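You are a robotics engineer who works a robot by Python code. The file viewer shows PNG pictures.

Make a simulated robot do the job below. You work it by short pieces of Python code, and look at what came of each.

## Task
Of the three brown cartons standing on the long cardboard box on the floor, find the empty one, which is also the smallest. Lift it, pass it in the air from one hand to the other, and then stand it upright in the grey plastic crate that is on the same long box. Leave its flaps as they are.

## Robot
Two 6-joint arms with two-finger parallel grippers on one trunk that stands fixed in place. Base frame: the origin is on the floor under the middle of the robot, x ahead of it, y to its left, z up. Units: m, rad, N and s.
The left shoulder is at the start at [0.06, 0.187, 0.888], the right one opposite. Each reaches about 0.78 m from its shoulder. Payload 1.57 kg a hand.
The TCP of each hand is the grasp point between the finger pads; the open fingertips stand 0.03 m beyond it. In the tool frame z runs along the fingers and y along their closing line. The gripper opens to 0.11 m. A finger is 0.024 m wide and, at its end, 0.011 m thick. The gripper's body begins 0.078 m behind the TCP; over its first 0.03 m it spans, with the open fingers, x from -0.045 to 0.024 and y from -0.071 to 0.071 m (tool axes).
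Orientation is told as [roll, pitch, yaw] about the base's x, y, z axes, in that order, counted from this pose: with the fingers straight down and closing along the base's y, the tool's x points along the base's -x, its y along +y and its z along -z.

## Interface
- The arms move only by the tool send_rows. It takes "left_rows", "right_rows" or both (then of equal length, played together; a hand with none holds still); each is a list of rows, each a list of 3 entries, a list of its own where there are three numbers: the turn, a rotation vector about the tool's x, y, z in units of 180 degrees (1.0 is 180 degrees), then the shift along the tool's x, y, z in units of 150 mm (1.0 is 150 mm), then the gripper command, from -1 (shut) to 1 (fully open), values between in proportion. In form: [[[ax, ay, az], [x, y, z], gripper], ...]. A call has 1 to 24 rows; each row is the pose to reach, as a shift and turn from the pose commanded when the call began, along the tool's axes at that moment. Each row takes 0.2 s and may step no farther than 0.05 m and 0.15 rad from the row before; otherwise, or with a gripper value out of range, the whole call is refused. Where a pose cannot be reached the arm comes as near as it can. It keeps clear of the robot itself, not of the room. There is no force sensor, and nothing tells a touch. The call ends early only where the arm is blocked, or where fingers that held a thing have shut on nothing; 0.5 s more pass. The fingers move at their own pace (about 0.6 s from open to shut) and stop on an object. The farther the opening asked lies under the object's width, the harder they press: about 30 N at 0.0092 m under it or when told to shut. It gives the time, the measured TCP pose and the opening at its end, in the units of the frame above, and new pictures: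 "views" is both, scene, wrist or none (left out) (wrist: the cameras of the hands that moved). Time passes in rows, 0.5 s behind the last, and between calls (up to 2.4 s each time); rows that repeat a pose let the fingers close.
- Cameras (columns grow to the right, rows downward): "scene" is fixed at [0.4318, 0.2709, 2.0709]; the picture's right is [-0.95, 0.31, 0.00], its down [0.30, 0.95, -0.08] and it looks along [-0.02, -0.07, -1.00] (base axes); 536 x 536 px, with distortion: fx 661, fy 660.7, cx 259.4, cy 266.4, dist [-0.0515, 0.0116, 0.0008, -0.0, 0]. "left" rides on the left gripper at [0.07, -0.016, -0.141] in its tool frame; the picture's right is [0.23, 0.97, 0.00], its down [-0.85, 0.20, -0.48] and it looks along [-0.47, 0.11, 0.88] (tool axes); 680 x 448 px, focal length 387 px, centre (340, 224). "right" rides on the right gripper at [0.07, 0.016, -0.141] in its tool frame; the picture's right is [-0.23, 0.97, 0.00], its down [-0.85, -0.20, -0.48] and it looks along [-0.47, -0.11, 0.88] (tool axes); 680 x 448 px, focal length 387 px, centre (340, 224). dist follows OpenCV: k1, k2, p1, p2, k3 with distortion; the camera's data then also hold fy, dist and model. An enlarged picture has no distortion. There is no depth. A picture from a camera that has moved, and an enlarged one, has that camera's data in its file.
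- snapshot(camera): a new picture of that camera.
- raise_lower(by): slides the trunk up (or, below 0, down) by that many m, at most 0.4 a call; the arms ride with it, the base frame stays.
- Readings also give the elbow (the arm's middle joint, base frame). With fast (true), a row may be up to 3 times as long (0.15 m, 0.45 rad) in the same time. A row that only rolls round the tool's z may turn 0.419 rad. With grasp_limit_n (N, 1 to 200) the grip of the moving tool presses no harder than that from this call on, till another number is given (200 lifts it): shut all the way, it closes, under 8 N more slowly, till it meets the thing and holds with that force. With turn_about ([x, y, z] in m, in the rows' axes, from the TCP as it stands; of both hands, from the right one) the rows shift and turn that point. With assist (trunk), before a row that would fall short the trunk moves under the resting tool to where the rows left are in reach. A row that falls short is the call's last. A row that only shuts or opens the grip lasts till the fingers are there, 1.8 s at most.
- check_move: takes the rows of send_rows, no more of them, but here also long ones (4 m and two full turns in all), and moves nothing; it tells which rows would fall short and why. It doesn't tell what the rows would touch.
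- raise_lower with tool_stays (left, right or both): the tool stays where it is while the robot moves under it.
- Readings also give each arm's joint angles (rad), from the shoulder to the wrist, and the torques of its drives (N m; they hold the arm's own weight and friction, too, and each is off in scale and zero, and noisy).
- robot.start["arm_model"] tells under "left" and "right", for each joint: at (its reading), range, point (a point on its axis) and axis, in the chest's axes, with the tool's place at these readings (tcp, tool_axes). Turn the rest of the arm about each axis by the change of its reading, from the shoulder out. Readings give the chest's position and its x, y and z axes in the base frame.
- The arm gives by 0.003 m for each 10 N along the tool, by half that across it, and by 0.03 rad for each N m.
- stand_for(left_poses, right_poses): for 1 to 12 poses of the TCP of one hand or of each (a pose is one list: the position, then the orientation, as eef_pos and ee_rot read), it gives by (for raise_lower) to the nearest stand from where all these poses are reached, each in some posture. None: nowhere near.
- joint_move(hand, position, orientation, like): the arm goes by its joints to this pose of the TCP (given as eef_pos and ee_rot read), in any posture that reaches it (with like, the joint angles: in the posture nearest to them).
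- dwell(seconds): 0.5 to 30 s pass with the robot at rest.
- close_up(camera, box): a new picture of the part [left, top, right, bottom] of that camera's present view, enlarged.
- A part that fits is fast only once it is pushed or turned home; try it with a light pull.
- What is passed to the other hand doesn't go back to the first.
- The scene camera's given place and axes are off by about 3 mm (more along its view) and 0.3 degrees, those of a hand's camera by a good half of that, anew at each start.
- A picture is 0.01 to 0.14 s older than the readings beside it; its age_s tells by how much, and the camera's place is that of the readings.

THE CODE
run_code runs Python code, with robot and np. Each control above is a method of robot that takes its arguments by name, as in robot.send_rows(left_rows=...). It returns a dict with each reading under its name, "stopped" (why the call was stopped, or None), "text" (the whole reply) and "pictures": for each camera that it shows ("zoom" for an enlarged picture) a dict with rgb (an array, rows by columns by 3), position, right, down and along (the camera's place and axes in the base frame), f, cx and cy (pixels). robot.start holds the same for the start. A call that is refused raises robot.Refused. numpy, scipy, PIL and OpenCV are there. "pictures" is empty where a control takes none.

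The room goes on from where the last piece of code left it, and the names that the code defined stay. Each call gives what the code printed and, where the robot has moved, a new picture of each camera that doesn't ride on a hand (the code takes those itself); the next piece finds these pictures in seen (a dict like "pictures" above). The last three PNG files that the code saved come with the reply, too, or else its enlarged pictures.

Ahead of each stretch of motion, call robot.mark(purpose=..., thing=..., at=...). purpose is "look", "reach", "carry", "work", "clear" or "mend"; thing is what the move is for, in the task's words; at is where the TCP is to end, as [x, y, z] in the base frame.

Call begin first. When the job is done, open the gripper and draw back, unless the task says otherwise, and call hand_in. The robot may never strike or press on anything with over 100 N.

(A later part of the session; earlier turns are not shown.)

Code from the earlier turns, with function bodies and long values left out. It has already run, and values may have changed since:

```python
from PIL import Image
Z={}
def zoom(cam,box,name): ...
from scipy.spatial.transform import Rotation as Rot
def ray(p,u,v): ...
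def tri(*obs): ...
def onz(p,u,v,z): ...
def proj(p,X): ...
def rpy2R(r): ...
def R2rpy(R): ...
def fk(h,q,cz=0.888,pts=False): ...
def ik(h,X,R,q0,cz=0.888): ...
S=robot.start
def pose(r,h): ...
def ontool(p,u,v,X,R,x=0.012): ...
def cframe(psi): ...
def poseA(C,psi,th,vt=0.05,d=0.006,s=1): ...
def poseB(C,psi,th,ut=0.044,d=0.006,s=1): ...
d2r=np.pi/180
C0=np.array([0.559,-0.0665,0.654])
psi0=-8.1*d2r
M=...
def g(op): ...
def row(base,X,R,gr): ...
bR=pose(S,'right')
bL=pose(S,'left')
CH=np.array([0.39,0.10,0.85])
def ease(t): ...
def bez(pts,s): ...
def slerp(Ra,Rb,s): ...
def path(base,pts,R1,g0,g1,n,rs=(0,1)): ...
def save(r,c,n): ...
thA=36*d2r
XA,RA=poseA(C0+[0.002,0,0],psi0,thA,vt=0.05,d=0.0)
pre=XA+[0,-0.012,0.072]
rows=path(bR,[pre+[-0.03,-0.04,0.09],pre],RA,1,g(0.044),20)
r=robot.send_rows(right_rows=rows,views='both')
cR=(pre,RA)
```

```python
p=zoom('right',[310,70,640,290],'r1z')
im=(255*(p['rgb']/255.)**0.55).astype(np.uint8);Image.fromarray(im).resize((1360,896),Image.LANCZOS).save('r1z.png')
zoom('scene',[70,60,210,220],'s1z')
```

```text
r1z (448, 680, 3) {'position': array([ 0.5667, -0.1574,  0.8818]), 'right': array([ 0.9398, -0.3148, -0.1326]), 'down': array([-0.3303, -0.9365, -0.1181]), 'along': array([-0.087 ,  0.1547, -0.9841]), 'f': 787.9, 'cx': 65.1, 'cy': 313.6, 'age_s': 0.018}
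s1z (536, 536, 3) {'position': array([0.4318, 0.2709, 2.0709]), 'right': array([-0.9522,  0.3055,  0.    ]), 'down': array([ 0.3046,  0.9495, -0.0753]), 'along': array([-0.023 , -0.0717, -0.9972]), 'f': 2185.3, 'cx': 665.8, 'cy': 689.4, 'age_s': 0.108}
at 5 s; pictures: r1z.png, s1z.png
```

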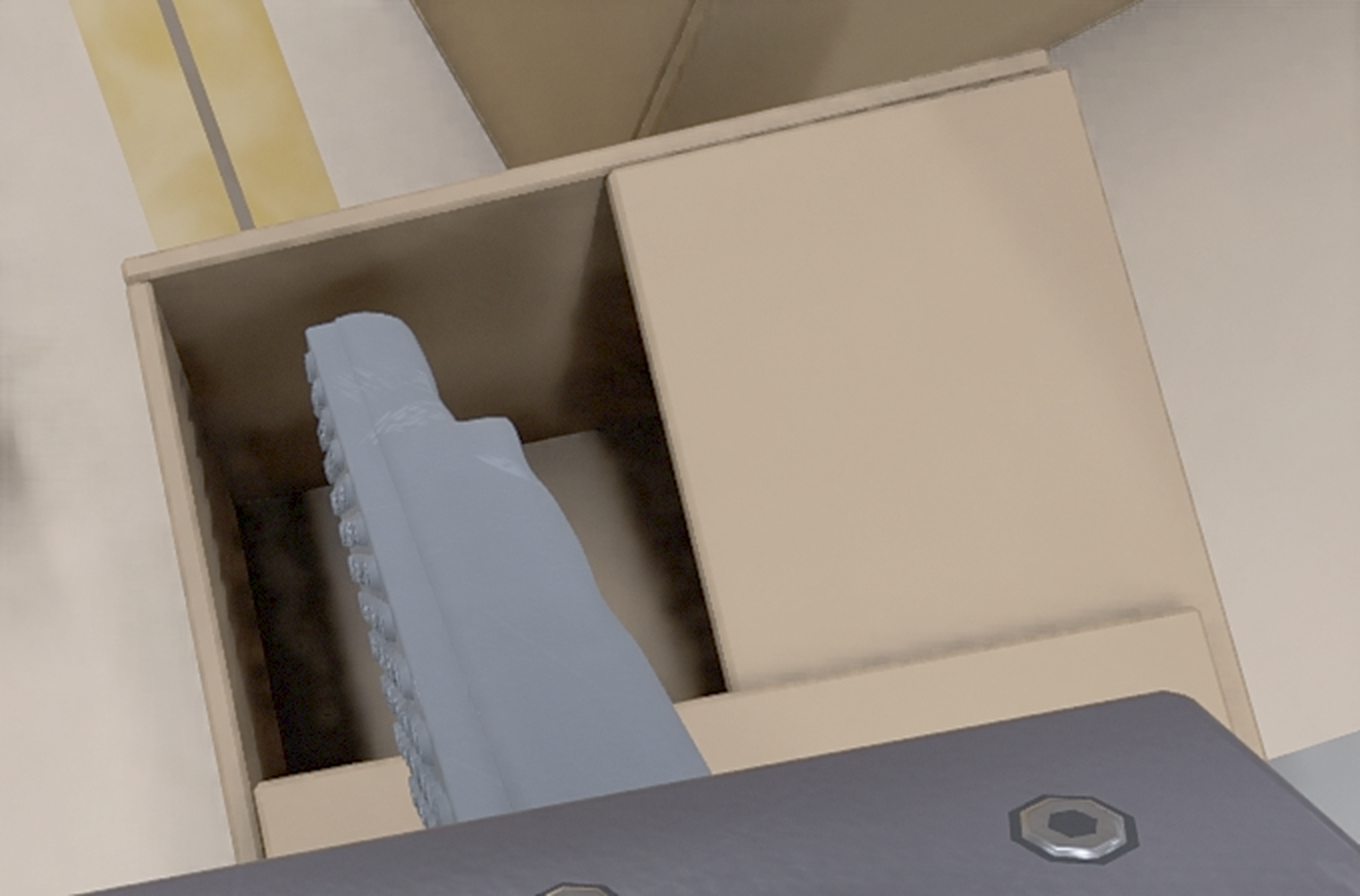

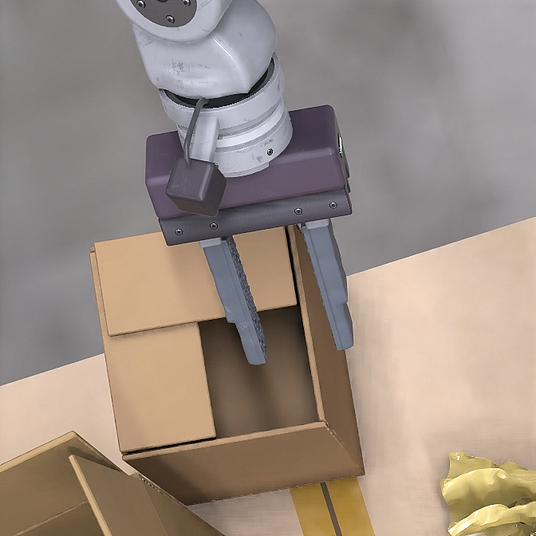

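```python
p=Z['r1z']
pts=dict(a=(123,260),b=(1046,48),nw_out=(233,862),nw_in=(257,858),flapc=(256,783),flapd=(1197,609),flape=(608,174),flapf=(727,692))
for z in [0.648,0.652,0.656,0.660,0.664]:
    Q={k:onz(p,u/2,v/2,z) for k,(u,v) in pts.items()}
    print(z,'len',np.linalg.norm(Q['a']-Q['b']).round(4),np.linalg.norm(onz(Z['z1'],313,312,z)-onz(Z['z3'],160,376,z)).round(4),'flap',np.linalg.norm(Q['flapc']-Q['flapd']).round(4),np.linalg.norm(onz(Z['zs'],382,200,z)-onz(Z['zs'],107,244,z)).round(4))
    print({k:v[:2] for k,v in Q.items()})
print(tri((p,123/2,260/2),(Z['zr'],571,242)))
print(onz(Z['z1'],313,312,.654))
```

```text
0.648 len 0.1382 0.1358 flap 0.1324 0.1262
{'a': array([ 0.5632, -0.0658]), 'b': array([ 0.7001, -0.0848]), 'nw_out': array([ 0.5494, -0.1586]), 'nw_in': array([ 0.5529, -0.1592]), 'flapc': array([ 0.5563, -0.1488]), 'flapd': array([ 0.6873, -0.1678]), 'flape': array([ 0.6359, -0.0798]), 'flapf': array([ 0.6241, -0.1581])}
0.652 len 0.1358 0.1353 flap 0.13 0.1259
{'a': array([ 0.5633, -0.0674]), 'b': array([ 0.6978, -0.0861]), 'nw_out': array([ 0.5497, -0.1586]), 'nw_in': array([ 0.5531, -0.1592]), 'flapc': array([ 0.5565, -0.149 ]), 'flapd': array([ 0.6852, -0.1676]), 'flape': array([ 0.6347, -0.0812]), 'flapf': array([ 0.6232, -0.1581])}
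0.656 len 0.1335 0.135 flap 0.1277 0.1256
{'a': array([ 0.5633, -0.069 ]), 'b': array([ 0.6955, -0.0873]), 'nw_out': array([ 0.55  , -0.1586]), 'nw_in': array([ 0.5534, -0.1591]), 'flapc': array([ 0.5567, -0.1491]), 'flapd': array([ 0.6831, -0.1674]), 'flape': array([ 0.6335, -0.0825]), 'flapf': array([ 0.6222, -0.1581])}
0.66 len 0.131 0.1346 flap 0.1255 0.1252
{'a': array([ 0.5634, -0.0705]), 'b': array([ 0.6932, -0.0885]), 'nw_out': array([ 0.5503, -0.1586]), 'nw_in': array([ 0.5536, -0.1591]), 'flapc': array([ 0.5569, -0.1493]), 'flapd': array([ 0.6811, -0.1672]), 'flape': array([ 0.6323, -0.0838]), 'flapf': array([ 0.6212, -0.158 ])}
0.664 len 0.1287 0.1342 flap 0.1233 0.1248
{'a': array([ 0.5634, -0.0721]), 'b': array([ 0.6909, -0.0898]), 'nw_out': array([ 0.5506, -0.1586]), 'nw_in': array([ 0.5538, -0.1591]), 'flapc': array([ 0.557 , -0.1494]), 'flapd': array([ 0.679 , -0.1671]), 'flape': array([ 0.6311, -0.0851]), 'flapf': array([ 0.6202, -0.158 ])}
(array([ 0.5632, -0.0671,  0.6517]), [0.0002, 0.0002])
[ 0.5584 -0.0646  0.654 ]
at 5 s; pictures: none, as the robot has not moved
```

```python
C0=np.array([0.5632,-0.0675,0.6525])
XA,RA=poseA(C0,psi0,thA,vt=0.052,d=0.002)
err=pose(r,'right')[0]-cR[0];print(err)
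robot.mark(purpose='reach',thing='the empty, smallest carton',at=[float(x) for x in XA])
base=(pose(r,'right')[0],cR[1])
rows=path(base,[XA],RA,g(.044),g(.03),6)
r=robot.send_rows(right_rows=rows,views='wrist');print(r['text'])
cR=(XA,RA)
p=save(r,'right','r2')
im=(255*(p['rgb']/255.)**0.55).astype(np.uint8);Image.fromarray(im).resize((1360,896),Image.LANCZOS).save('r2.png')
```

```text
[-0.00063499 -0.00071701  0.0005    ]
max step [0.019 0.   ]
time_s: 6.7
left_eef_pos: [0.3888, 0.3527, 0.7392]
left_ee_rot: [-0.002, 0.001, 0.0]
left_opening: 0.1101
left_joint angles: [0.466, 0.468, 0.0, 1.843, 0.0, 0.831, -0.464]
left_joint torques: [1.07, -9.31, 0.36, -3.85, -0.06, 0.0, 0.0]
left_elbow: [0.2008, 0.261, 1.1284]
right_eef_pos: [0.5595, -0.1184, 0.6513]
right_ee_rot: [0.001, 0.631, -1.71]
right_opening: 0.031
right_joint angles: [0.15, 1.107, 0.0, 1.171, 0.763, 1.023, 1.098]
right_joint torques: [0.98, -11.75, -0.61, -5.27, 0.59, 0.34, -0.08]
right_elbow: [0.3232, -0.2274, 0.9839]
right joints allow a turn about the tool's z of: [1.92, -4.014]
trunk travel left (down, up): [-0.416, 0.574]
chest position: [0.0017, 0.0001, 0.8879]
chest axes: [[1.0, 0.0, -0.0017], [0.0, 1.0, -0.0003], [0.0017, 0.0003, 1.0]]
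at 7 s; pictures: scene, r2.png
```

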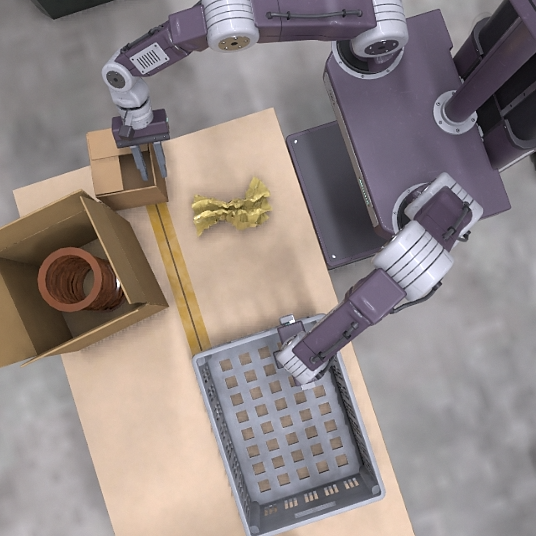

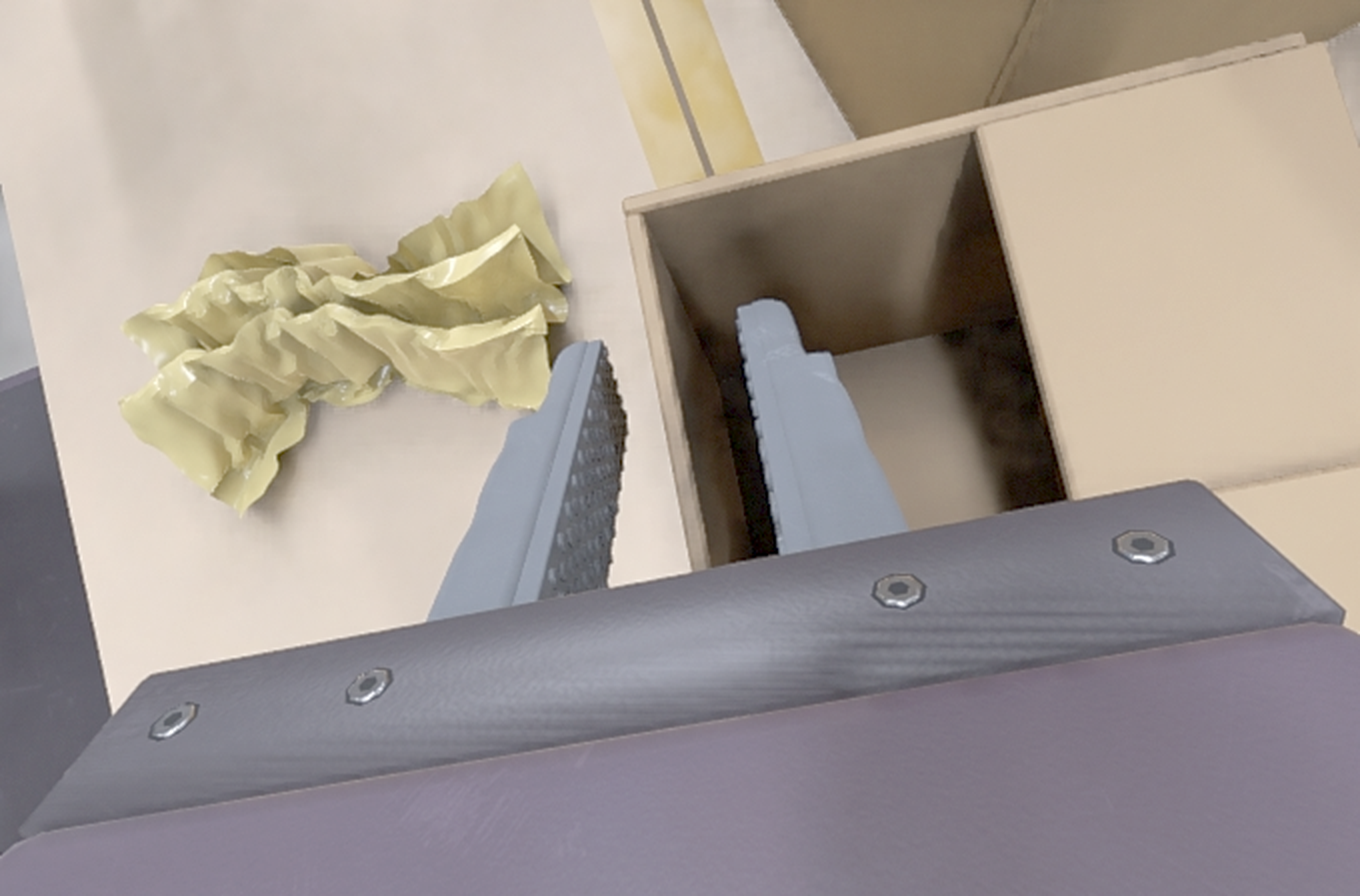

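```python
print(tri((Z['r2'],623/2,200/2),(Z['r1z'],123/2,260/2),(Z['zr'],571,242)),onz(Z['r2'],623/2,100,.6525),onz(Z['r2'],1303/2,33/2,.6525))
r=robot.send_rows(right_rows=[[[0,0,0],[0,0,0],-1]],views='wrist');print(r['text'])
p=save(r,'right','r3');rgrip=r
Image.fromarray(p['rgb']).resize((1360,896),Image.LANCZOS).save('r3.png')
```

```text
(array([ 0.5634, -0.0672,  0.6512]), [0.0006, 0.0002, 0.0005]) [ 0.5637 -0.0685  0.6525] [ 0.6982 -0.0869  0.6525]
time_s: 7.2
left_eef_pos: [0.3886, 0.3526, 0.7392]
left_ee_rot: [-0.002, 0.001, 0.0]
left_opening: 0.1101
left_joint angles: [0.466, 0.468, 0.0, 1.843, 0.0, 0.833, -0.464]
left_joint torques: [0.68, -9.27, 0.74, -3.38, -0.04, 0.01, -0.01]
left_elbow: [0.2008, 0.261, 1.1284]
right_eef_pos: [0.5597, -0.1181, 0.651]
right_ee_rot: [0.003, 0.631, -1.71]
right_opening: 0.0035
right_joint angles: [0.15, 1.108, 0.0, 1.169, 0.763, 1.021, 1.098]
right_joint torques: [0.49, -11.53, -0.55, -5.32, 0.6, 0.25, -0.05]
right_elbow: [0.3232, -0.2274, 0.9839]
right joints allow a turn about the tool's z of: [1.92, -4.014]
trunk travel left (down, up): [-0.416, 0.574]
chest position: [0.0015, 0.0001, 0.888]
chest axes: [[1.0, 0.0, -0.0014], [0.0, 1.0, -0.0003], [0.0014, 0.0003, 1.0]]
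at 7 s; pictures: scene, r3.png
```

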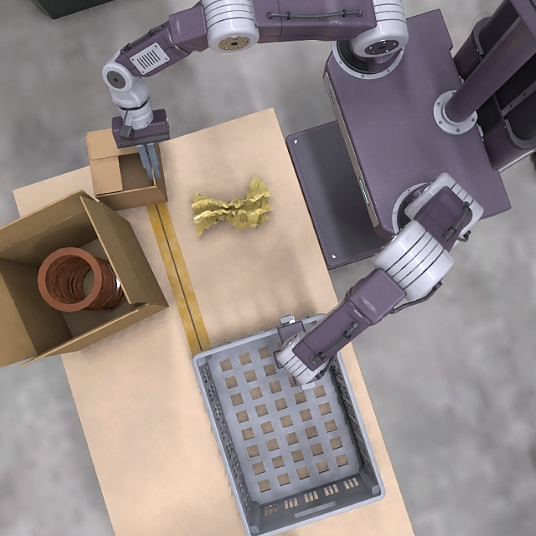

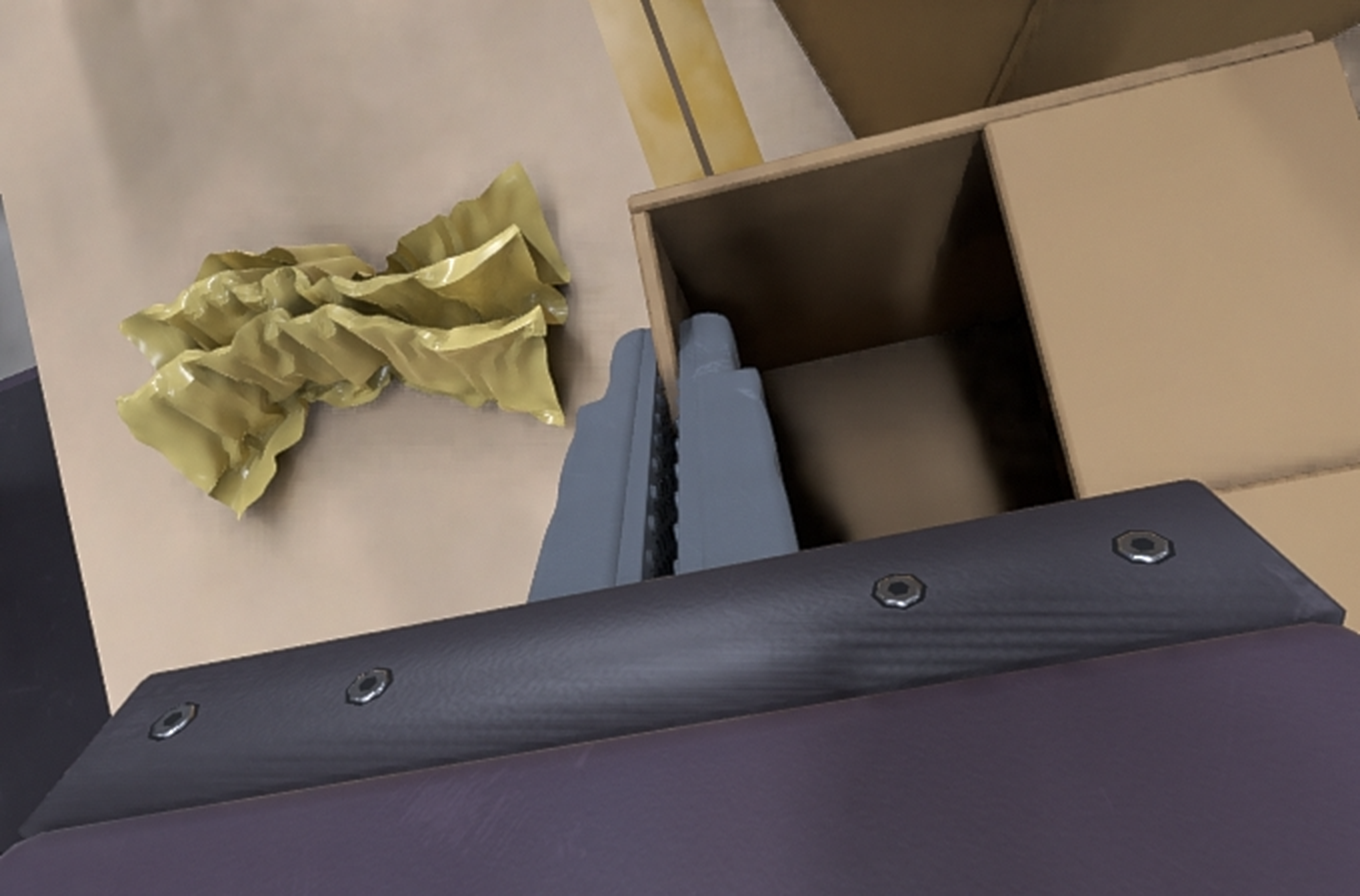

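```python
CH=np.array([0.39,0.10,0.85])
XH,RH=poseA(CH,0,thA,vt=0.050,d=0.001)
XB,RB=poseB(CH,0,0,ut=0.046,d=0.004)
baseR=pose(r,'right');baseL=pose(r,'left')
ptsR=[baseR[0]+[-0.005,-0.005,0.11],baseR[0]+[-0.17,-0.02,0.18],XH]
preB=XB+[0,0.008,0.075]
ptsL=[baseL[0]+[0.01,-0.01,0.13],preB+[0,0.14,0.04],preB]
N=20
rowsR=path(baseR,ptsR,RH,-1,-1,N);rowsL=path(baseL,ptsL,RB,1,g(.036),N)
Cg=np.array([0.5652,-0.0675,0.652]);u,v,w=cframe(psi0)
loc=lambda X:baseR[1].T@(X-baseR[0])
a_,b_=loc(Cg),loc(Cg+0.135*u)
for i in range(0,N+1,2):
    s=ease(i/N);X=bez([baseR[0]]+ptsR,s);R=slerp(baseR[1],RH,s)
    print(i,'a',(X+R@a_).round(3),'b',(X+R@b_).round(3),'L',bez([baseL[0]]+ptsL,s).round(3))
print(robot.check_move(left_rows=rowsL,right_rows=rowsR)['text'])
```

```text
max step [0.026 0.011]
max step [0.026 0.   ]
0 a [ 0.565 -0.068  0.652] b [ 0.699 -0.087  0.652] L [0.389 0.353 0.739]
2 a [ 0.564 -0.068  0.661] b [ 0.698 -0.086  0.661] L [0.389 0.352 0.749]
4 a [ 0.559 -0.069  0.684] b [ 0.692 -0.086  0.684] L [0.392 0.347 0.777]
6 a [ 0.542 -0.07   0.716] b [ 0.676 -0.085  0.716] L [0.398 0.335 0.816]
8 a [ 0.513 -0.067  0.752] b [ 0.647 -0.08   0.752] L [0.406 0.312 0.857]
10 a [ 0.475 -0.056  0.785] b [ 0.61  -0.065  0.785] L [0.416 0.278 0.894]
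12 a [ 0.438 -0.031  0.813] b [ 0.572 -0.038  0.812] L [0.425 0.235 0.919]
14 a [0.41  0.007 0.832] b [0.545 0.003 0.831] L [0.432 0.188 0.93 ]
16 a [0.395 0.05  0.843] b [0.53  0.049 0.843] L [0.435 0.147 0.929]
18 a [0.391 0.086 0.848] b [0.526 0.086 0.848] L [0.436 0.117 0.924]
20 a [0.39  0.101 0.85 ] b [0.525 0.101 0.85 ] L [0.436 0.106 0.921]
every row is in reach
at 7 s; pictures: scene
```

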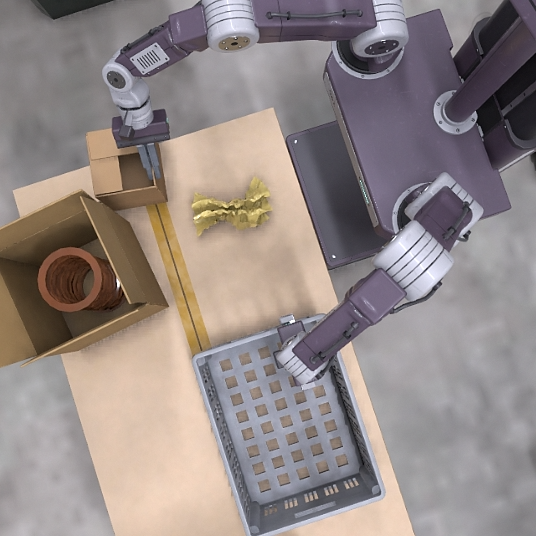

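```python
preB=XB+[0.003,0.02,0.07]
ptsL=[baseL[0]+[0.01,-0.01,0.13],preB+[0,0.14,0.04],preB]
rowsL=path(baseL,ptsL,RB,1,g(.036),N)
robot.mark(purpose='carry',thing='the empty carton, to pass it to the other hand',at=[float(x) for x in XH])
r=robot.send_rows(left_rows=rowsL,right_rows=rowsR,views='both');print(r['text'])
for c,n in [('right','r4'),('left','l4')]:
    p=save(r,c,n);Image.fromarray(p['rgb']).resize((1360,896),Image.LANCZOS).save(n+'.png')
```

```text
max step [0.024 0.   ]
time_s: 12.4
left_eef_pos: [0.4379, 0.1167, 0.9178]
left_ee_rot: [0.003, -0.002, 0.005]
left_opening: 0.037
left_joint angles: [-0.188, 0.353, 0.0, 1.283, -0.003, 1.503, 0.194]
left_joint torques: [0.93, -9.51, 0.42, -3.75, -0.04, 0.05, 0.01]
left_elbow: [0.1911, 0.1654, 1.1463]
right_eef_pos: [0.3894, 0.0497, 0.849]
right_ee_rot: [-0.003, 0.628, -1.569]
right_opening: 0.0037
right_joint angles: [-0.279, 0.283, 0.0, 1.852, 0.757, 0.969, 1.415]
right_joint torques: [0.7, -7.3, -0.52, -6.98, 0.64, 0.05, -0.09]
right_elbow: [0.1648, -0.1552, 1.1527]
left joints allow a turn about the tool's z of: [3.142, -2.793]
right joints allow a turn about the tool's z of: [1.571, -4.363]
trunk travel left (down, up): [-0.416, 0.574]
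chest position: [0.0012, -0.0001, 0.8879]
chest axes: [[1.0, 0.0, -0.0012], [0.0, 1.0, -0.0001], [0.0012, 0.0001, 1.0]]
at 12 s; pictures: scene, r4.png, l4.png
```

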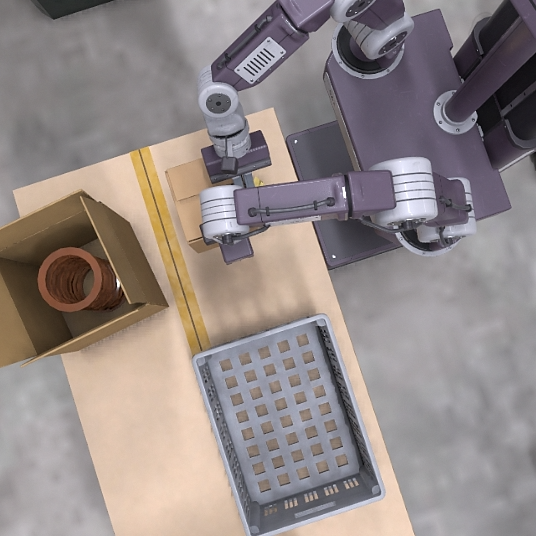

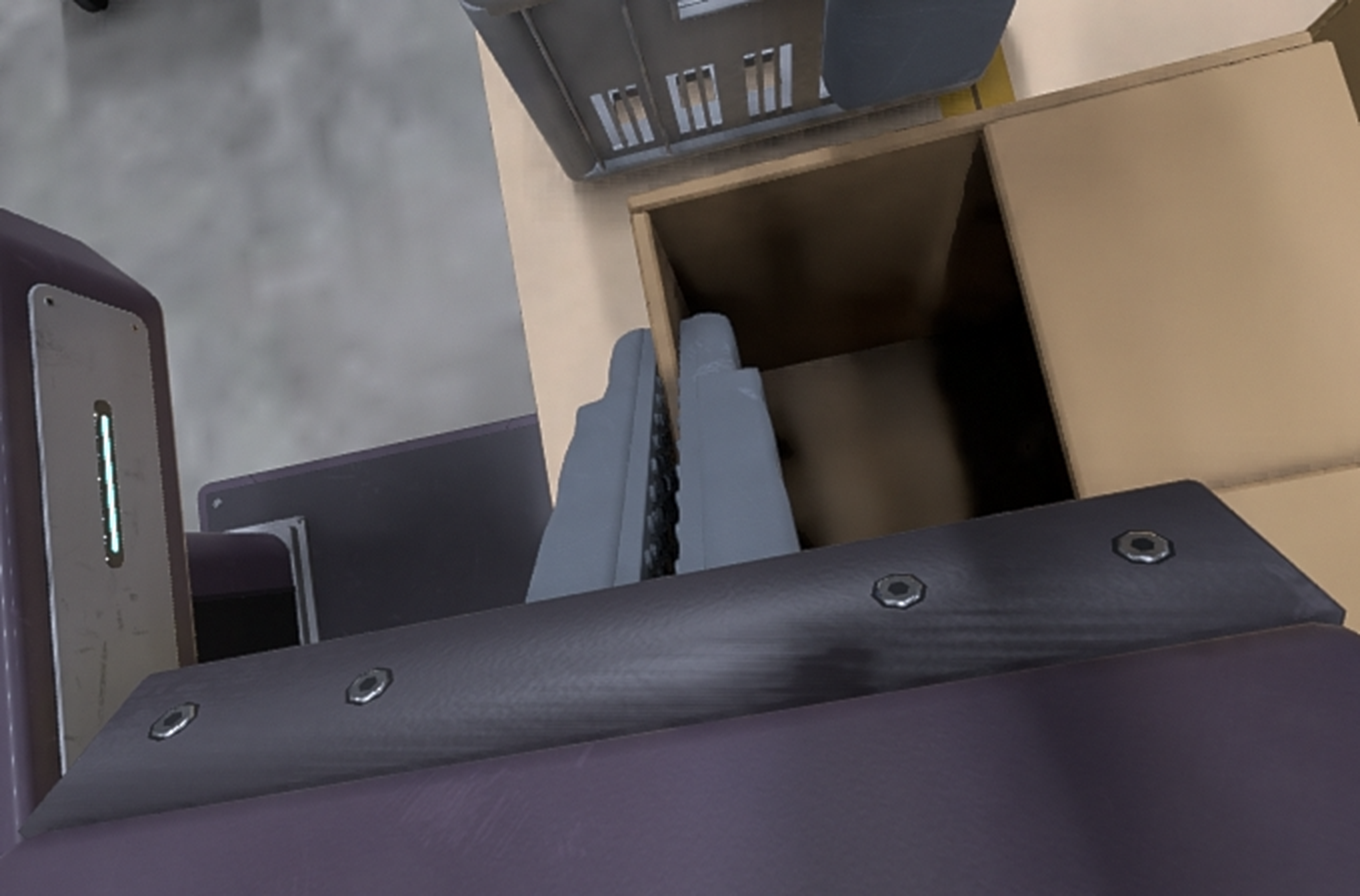

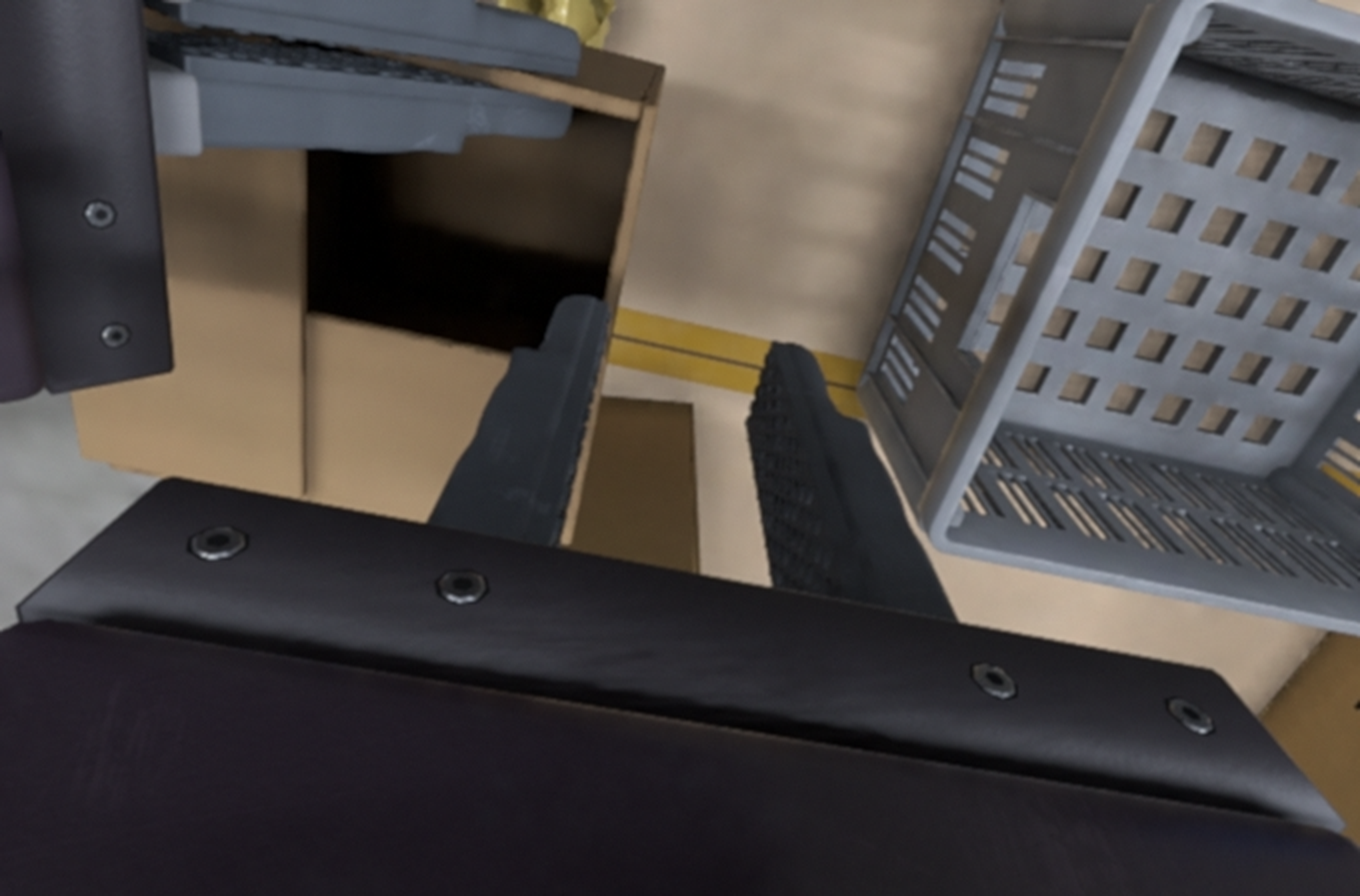

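```python
L4,R4=Z['l4'],Z['r4']
print('a',tri((L4,657/2,106/2),(R4,629/2,198/2)))
for z in [.847,.85,.853]:
    print(z,'L: a',onz(L4,657/2,106/2,z),'wall far out',onz(L4,572/2,544/2,z),'flap edge',onz(L4,500/2,350/2,z+.004),'| R: a',onz(R4,629/2,198/2,z),'b',onz(R4,1310/2,31/2,z),'flape',onz(R4,985/2,125/2,z+.004))
print('bottom a',onz(L4,664/2,67/2,.85-.184))
zoom('scene',[170,296,410,536],'zc4')
zoom('left',[420,0,680,320],'l4z')
print(tri((L4,930/2,545/2),(Z['zc4'],53,133)))
```

```text
a (array([0.3867, 0.1004, 0.8522]), [0.0003, 0.0003])
0.847 L: a [0.387  0.1002 0.847 ] wall far out [0.5244 0.1018 0.847 ] flap edge [0.4593 0.0706 0.851 ] | R: a [0.3863 0.103  0.847 ] b [0.5263 0.1039 0.847 ] flape [0.4607 0.0985 0.851 ]
0.85 L: a [0.3867 0.1002 0.85  ] wall far out [0.5221 0.1018 0.85  ] flap edge [0.4579 0.071  0.854 ] | R: a [0.3867 0.1015 0.85  ] b [0.524  0.1024 0.85  ] flape [0.4596 0.0971 0.854 ]
0.853 L: a [0.3864 0.1003 0.853 ] wall far out [0.5199 0.1018 0.853 ] flap edge [0.4566 0.0715 0.857 ] | R: a [0.3871 0.1    0.853 ] b [0.5217 0.1009 0.853 ] flape [0.4586 0.0956 0.857 ]
bottom a [0.3863 0.099  0.666 ]
zc4 (536, 536, 3) {'position': array([0.4318, 0.2709, 2.0709]), 'right': array([-0.9522,  0.3055,  0.    ]), 'down': array([ 0.3046,  0.9495, -0.0753]), 'along': array([-0.023 , -0.0717, -0.9972]), 'f': 1459.6, 'cx': 199.5, 'cy': -65.6, 'age_s': 0.069}
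l4z (448, 680, 3) {'position': array([0.3683, 0.1012, 1.058 ]), 'right': array([-0.2313,  0.9729,  0.0025]), 'down': array([0.8536, 0.2018, 0.4802]), 'along': array([ 0.4667,  0.1131, -0.8771]), 'f': 541.7, 'cx': 204.0, 'cy': 313.6, 'age_s': 0.048}
(array([0.5898, 0.3058, 0.6924]), [0.0027, 0.0027])
at 12 s; pictures: zc4.png, l4z.png
```

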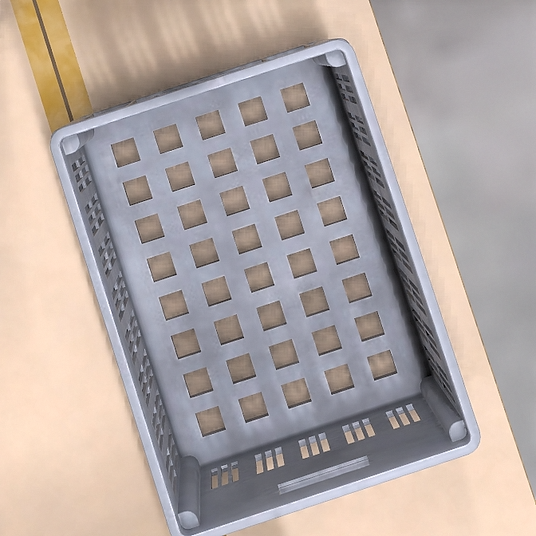

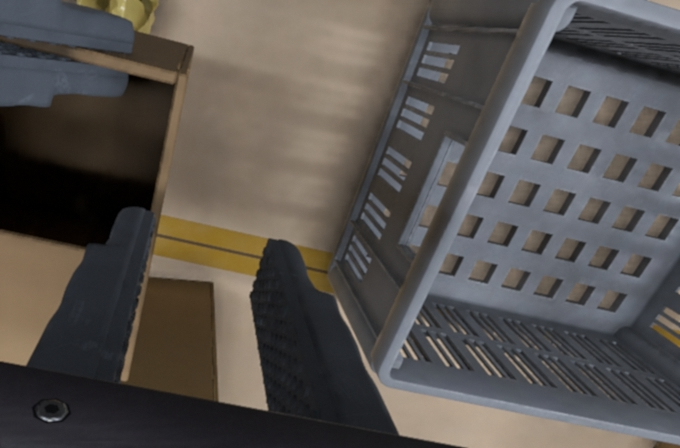

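```python
CH=np.array([0.3867,0.1005,0.851])
XB,RB=poseB(CH,0.5*d2r,0,ut=0.046,d=0.006)
baseL=pose(r,'left')
pts=[XB+[0,0.002,0.065],XB+[0,0,0.04],XB]
for s in np.linspace(0,1,6): print(bez([baseL[0]]+pts,s).round(4))
rows=path(baseL,pts,RB,g(.036),g(.030),7)
ck=robot.check_move(left_rows=rows)['text'];print(ck)
if ck.startswith('every'):
    robot.mark(purpose='reach',thing='the empty carton in the other hand',at=[float(x) for x in XB])
    r=robot.send_rows(left_rows=rows,views='wrist');print(r['text'])
    p=save(r,'left','l5');Image.fromarray(p['rgb']).resize((1360,896),Image.LANCZOS).save('l5.png')
    p=save(robot.snapshot(camera='right'),'right','r5');Image.fromarray(p['rgb']).resize((1360,896),Image.LANCZOS).save('r5.png')
```

```text
[0.4379 0.1167 0.9178]
[0.4354 0.1088 0.9111]
[0.4338 0.1036 0.9003]
[0.433  0.1006 0.8857]
[0.4328 0.0992 0.8672]
[0.4327 0.0989 0.845 ]
max step [0.018 0.001]
every row is in reach
time_s: 14.0
left_eef_pos: [0.4327, 0.0991, 0.8446]
left_ee_rot: [0.006, 0.002, 0.005]
left_opening: 0.0311
left_joint angles: [-0.239, 0.372, 0.0, 1.546, -0.005, 1.225, 0.244]
left_joint torques: [0.82, -10.03, 0.55, -3.83, -0.03, -0.08, 0.04]
left_elbow: [0.1892, 0.1553, 1.1402]
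right_eef_pos: [0.3895, 0.0497, 0.849]
right_ee_rot: [-0.003, 0.628, -1.569]
right_opening: 0.0037
right_joint angles: [-0.279, 0.283, 0.0, 1.852, 0.756, 0.969, 1.415]
right_joint torques: [0.71, -7.24, -0.57, -7.1, 0.66, 0.1, -0.11]
right_elbow: [0.1648, -0.1552, 1.1527]
left joints allow a turn about the tool's z of: [3.142, -2.618]
trunk travel left (down, up): [-0.416, 0.574]
chest position: [0.0014, -0.0001, 0.8879]
chest axes: [[1.0, 0.0, -0.0013], [0.0, 1.0, -0.0001], [0.0013, 0.0001, 1.0]]
at 14 s; pictures: scene, l5.png, r5.png
```

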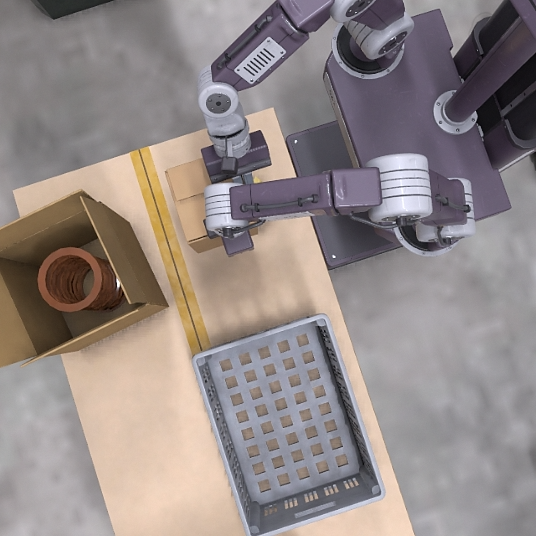

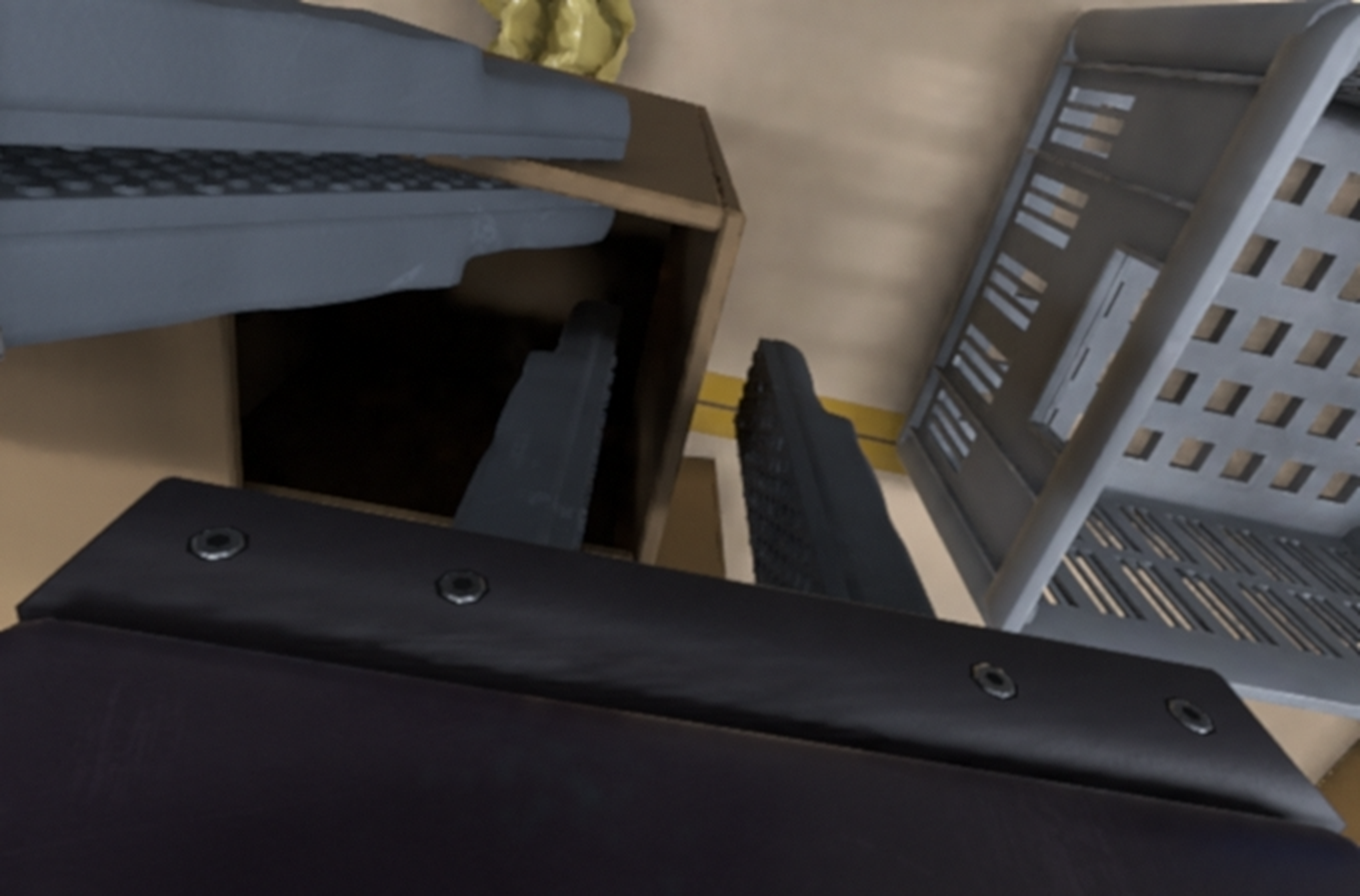

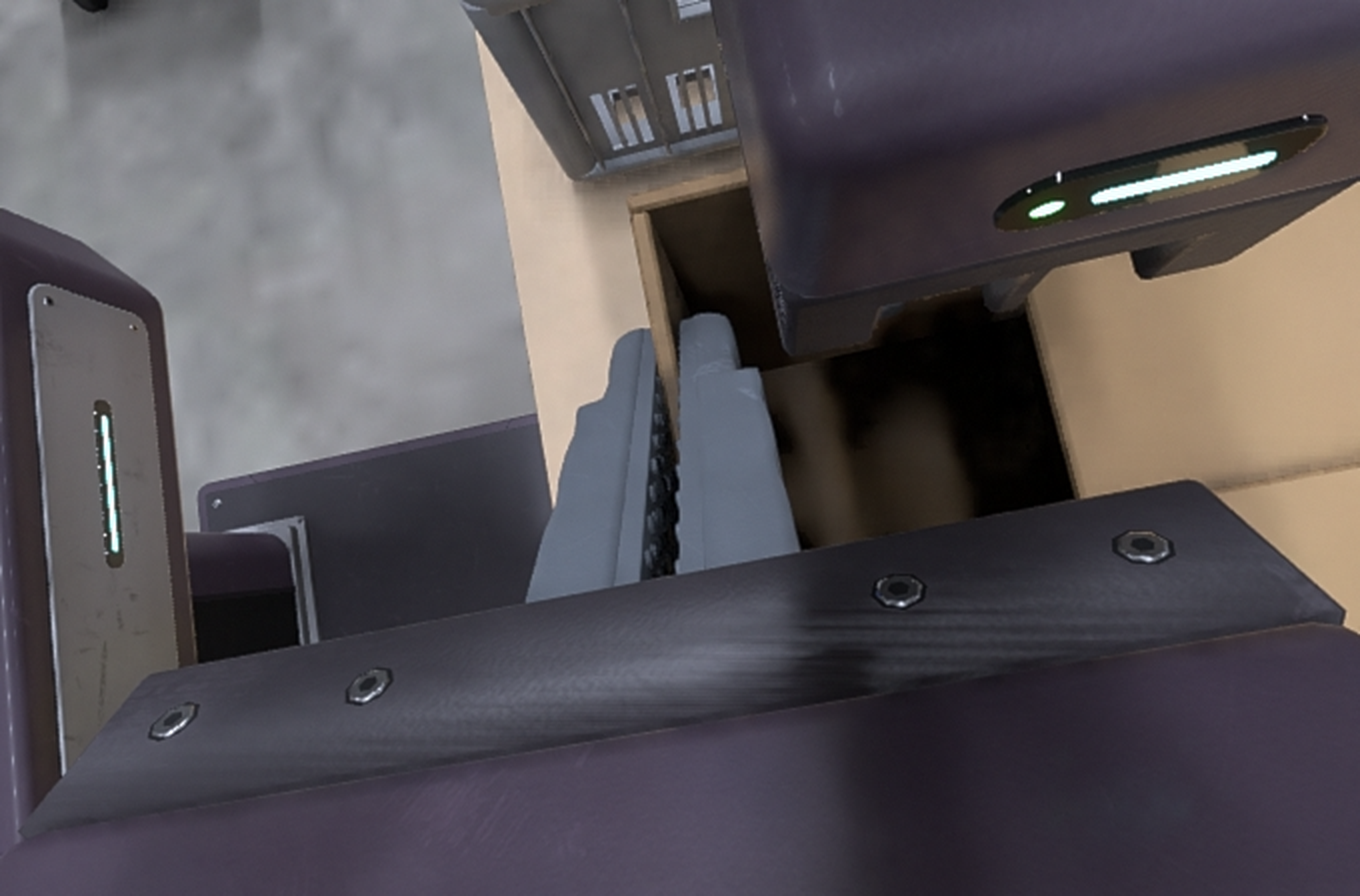

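```python
print(onz(Z['l5'],745/2,215/2,.851),onz(Z['l5'],647/2,558/2,.851))
r=robot.send_rows(left_rows=[[[0,0,0],[0,0,0],-1]],views='wrist');print(r['text'])
p=save(r,'left','l6');Image.fromarray(p['rgb']).resize((1360,896),Image.LANCZOS).save('l6.png')
```

```text
[0.3884 0.1004 0.851 ] [0.4622 0.0995 0.851 ]
time_s: 14.8
left_eef_pos: [0.4325, 0.0989, 0.8448]
left_ee_rot: [-0.003, 0.006, 0.006]
left_opening: 0.0036
left_joint angles: [-0.234, 0.372, 0.0, 1.545, 0.003, 1.229, 0.237]
left_joint torques: [1.7, -9.8, 0.34, -3.93, -0.58, 0.04, 0.0]
left_elbow: [0.1929, 0.1558, 1.1449]
right_eef_pos: [0.3901, 0.0511, 0.8503]
right_ee_rot: [-0.003, 0.627, -1.569]
right_opening: 0.0037
right_joint angles: [-0.281, 0.284, 0.0, 1.85, 0.756, 0.969, 1.417]
right_joint torques: [1.43, -7.07, -0.57, -6.82, 0.21, 0.1, -0.03]
right_elbow: [0.1684, -0.1541, 1.1545]
left joints allow a turn about the tool's z of: [3.142, -2.618]
trunk travel left (down, up): [-0.416, 0.574]
chest position: [0.0013, -0.0001, 0.8879]
chest axes: [[1.0, 0.0, -0.0013], [0.0, 1.0, -0.0001], [0.0013, 0.0001, 1.0]]
at 15 s; pictures: scene, l6.png
```

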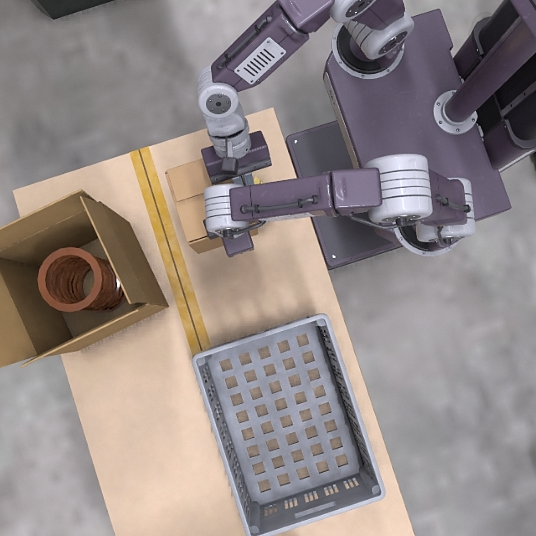

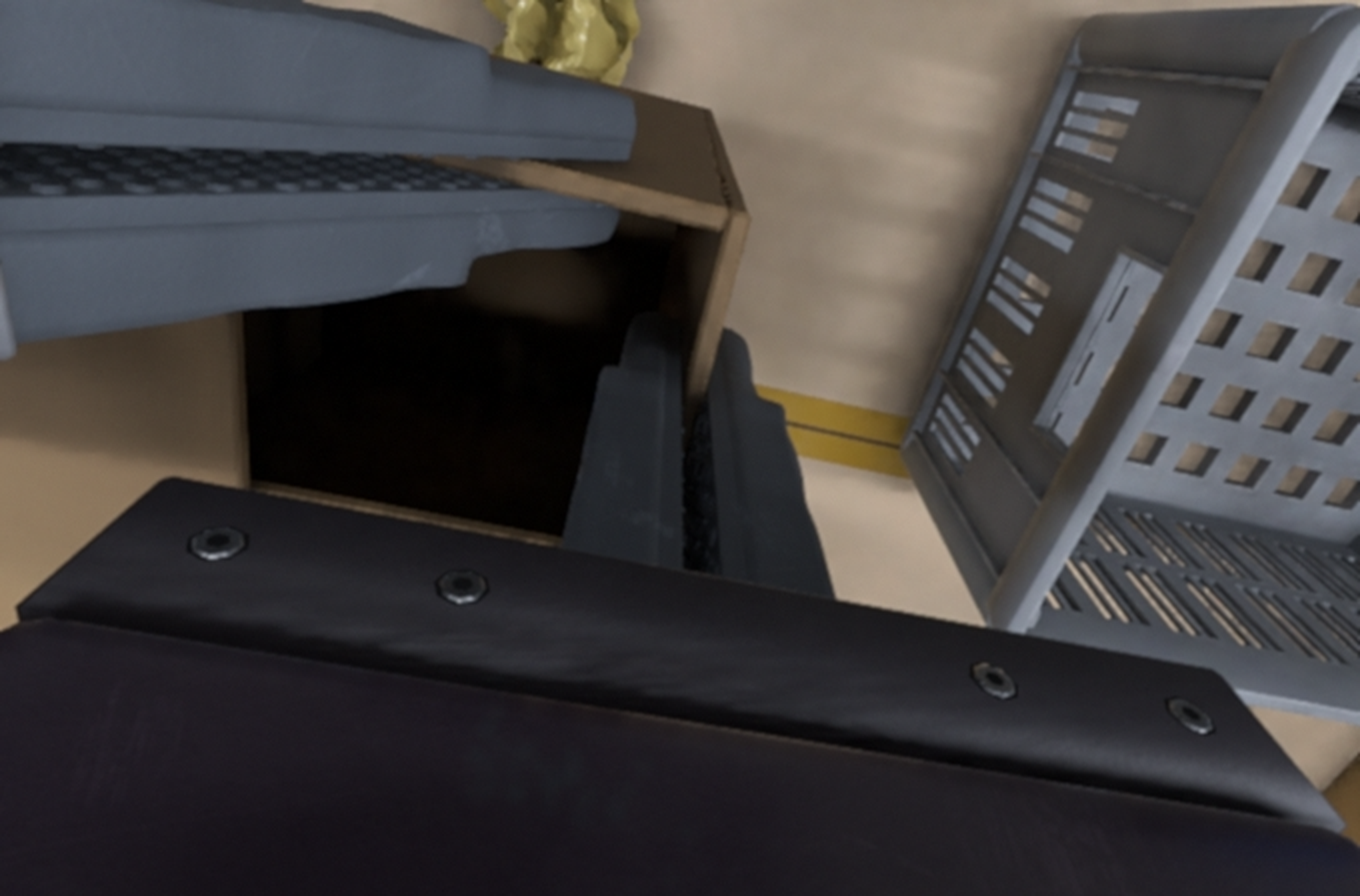

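```python
baseR=pose(r,'right')
endR=baseR[0]+[0,-0.18,0.11]
pts=[baseR[0]+[0,-0.04,0.08],baseR[0]+[0,-0.09,0.11],endR]
rows=path(baseR,pts,baseR[1],g(.026),g(.026),10)
for i,op in zip(range(5,10),[.04,.06,.08,.1,.11]): rows[i][2]=g(op)
rows=[[[0,0,0],[0,0,0],g(.026)]]+rows
ck=robot.check_move(right_rows=rows)['text'];print(ck)
if ck.startswith('every'):
    robot.mark(purpose='clear',thing='the empty carton, now in the left hand',at=[float(x) for x in endR])
    r=robot.send_rows(right_rows=rows,views='wrist');print(r['text'])
    p=save(r,'right','r7')
    p=save(robot.snapshot(camera='left'),'left','l7');Image.fromarray(p['rgb']).resize((1360,896),Image.LANCZOS).save('l7.png')
```

```text
max step [0.031 0.   ]
every row is in reach
time_s: 17.9
left_eef_pos: [0.4327, 0.0991, 0.8444]
left_ee_rot: [0.002, 0.0, 0.007]
left_opening: 0.0036
left_joint angles: [-0.236, 0.372, 0.0, 1.55, -0.002, 1.223, 0.241]
left_joint torques: [0.82, -9.56, 0.32, -4.53, 0.06, -0.1, 0.0]
left_elbow: [0.1929, 0.1558, 1.1449]
right_eef_pos: [0.3906, -0.1285, 0.9591]
right_ee_rot: [-0.002, 0.625, -1.576]
right_opening: 0.1101
right_joint angles: [0.25, 0.19, 0.0, 1.532, 0.604, 1.59, 1.283]
right_joint torques: [0.36, -6.17, -0.54, -6.55, 0.6, 0.27, 0.0]
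right_elbow: [0.1438, -0.2102, 1.1602]
right joints allow a turn about the tool's z of: [1.571, -4.189]
trunk travel left (down, up): [-0.416, 0.574]
chest position: [0.0013, -0.0004, 0.8879]
chest axes: [[1.0, 0.0, -0.0012], [0.0, 1.0, 0.0003], [0.0012, -0.0003, 1.0]]
at 18 s; pictures: scene, r7.png, l7.png
```

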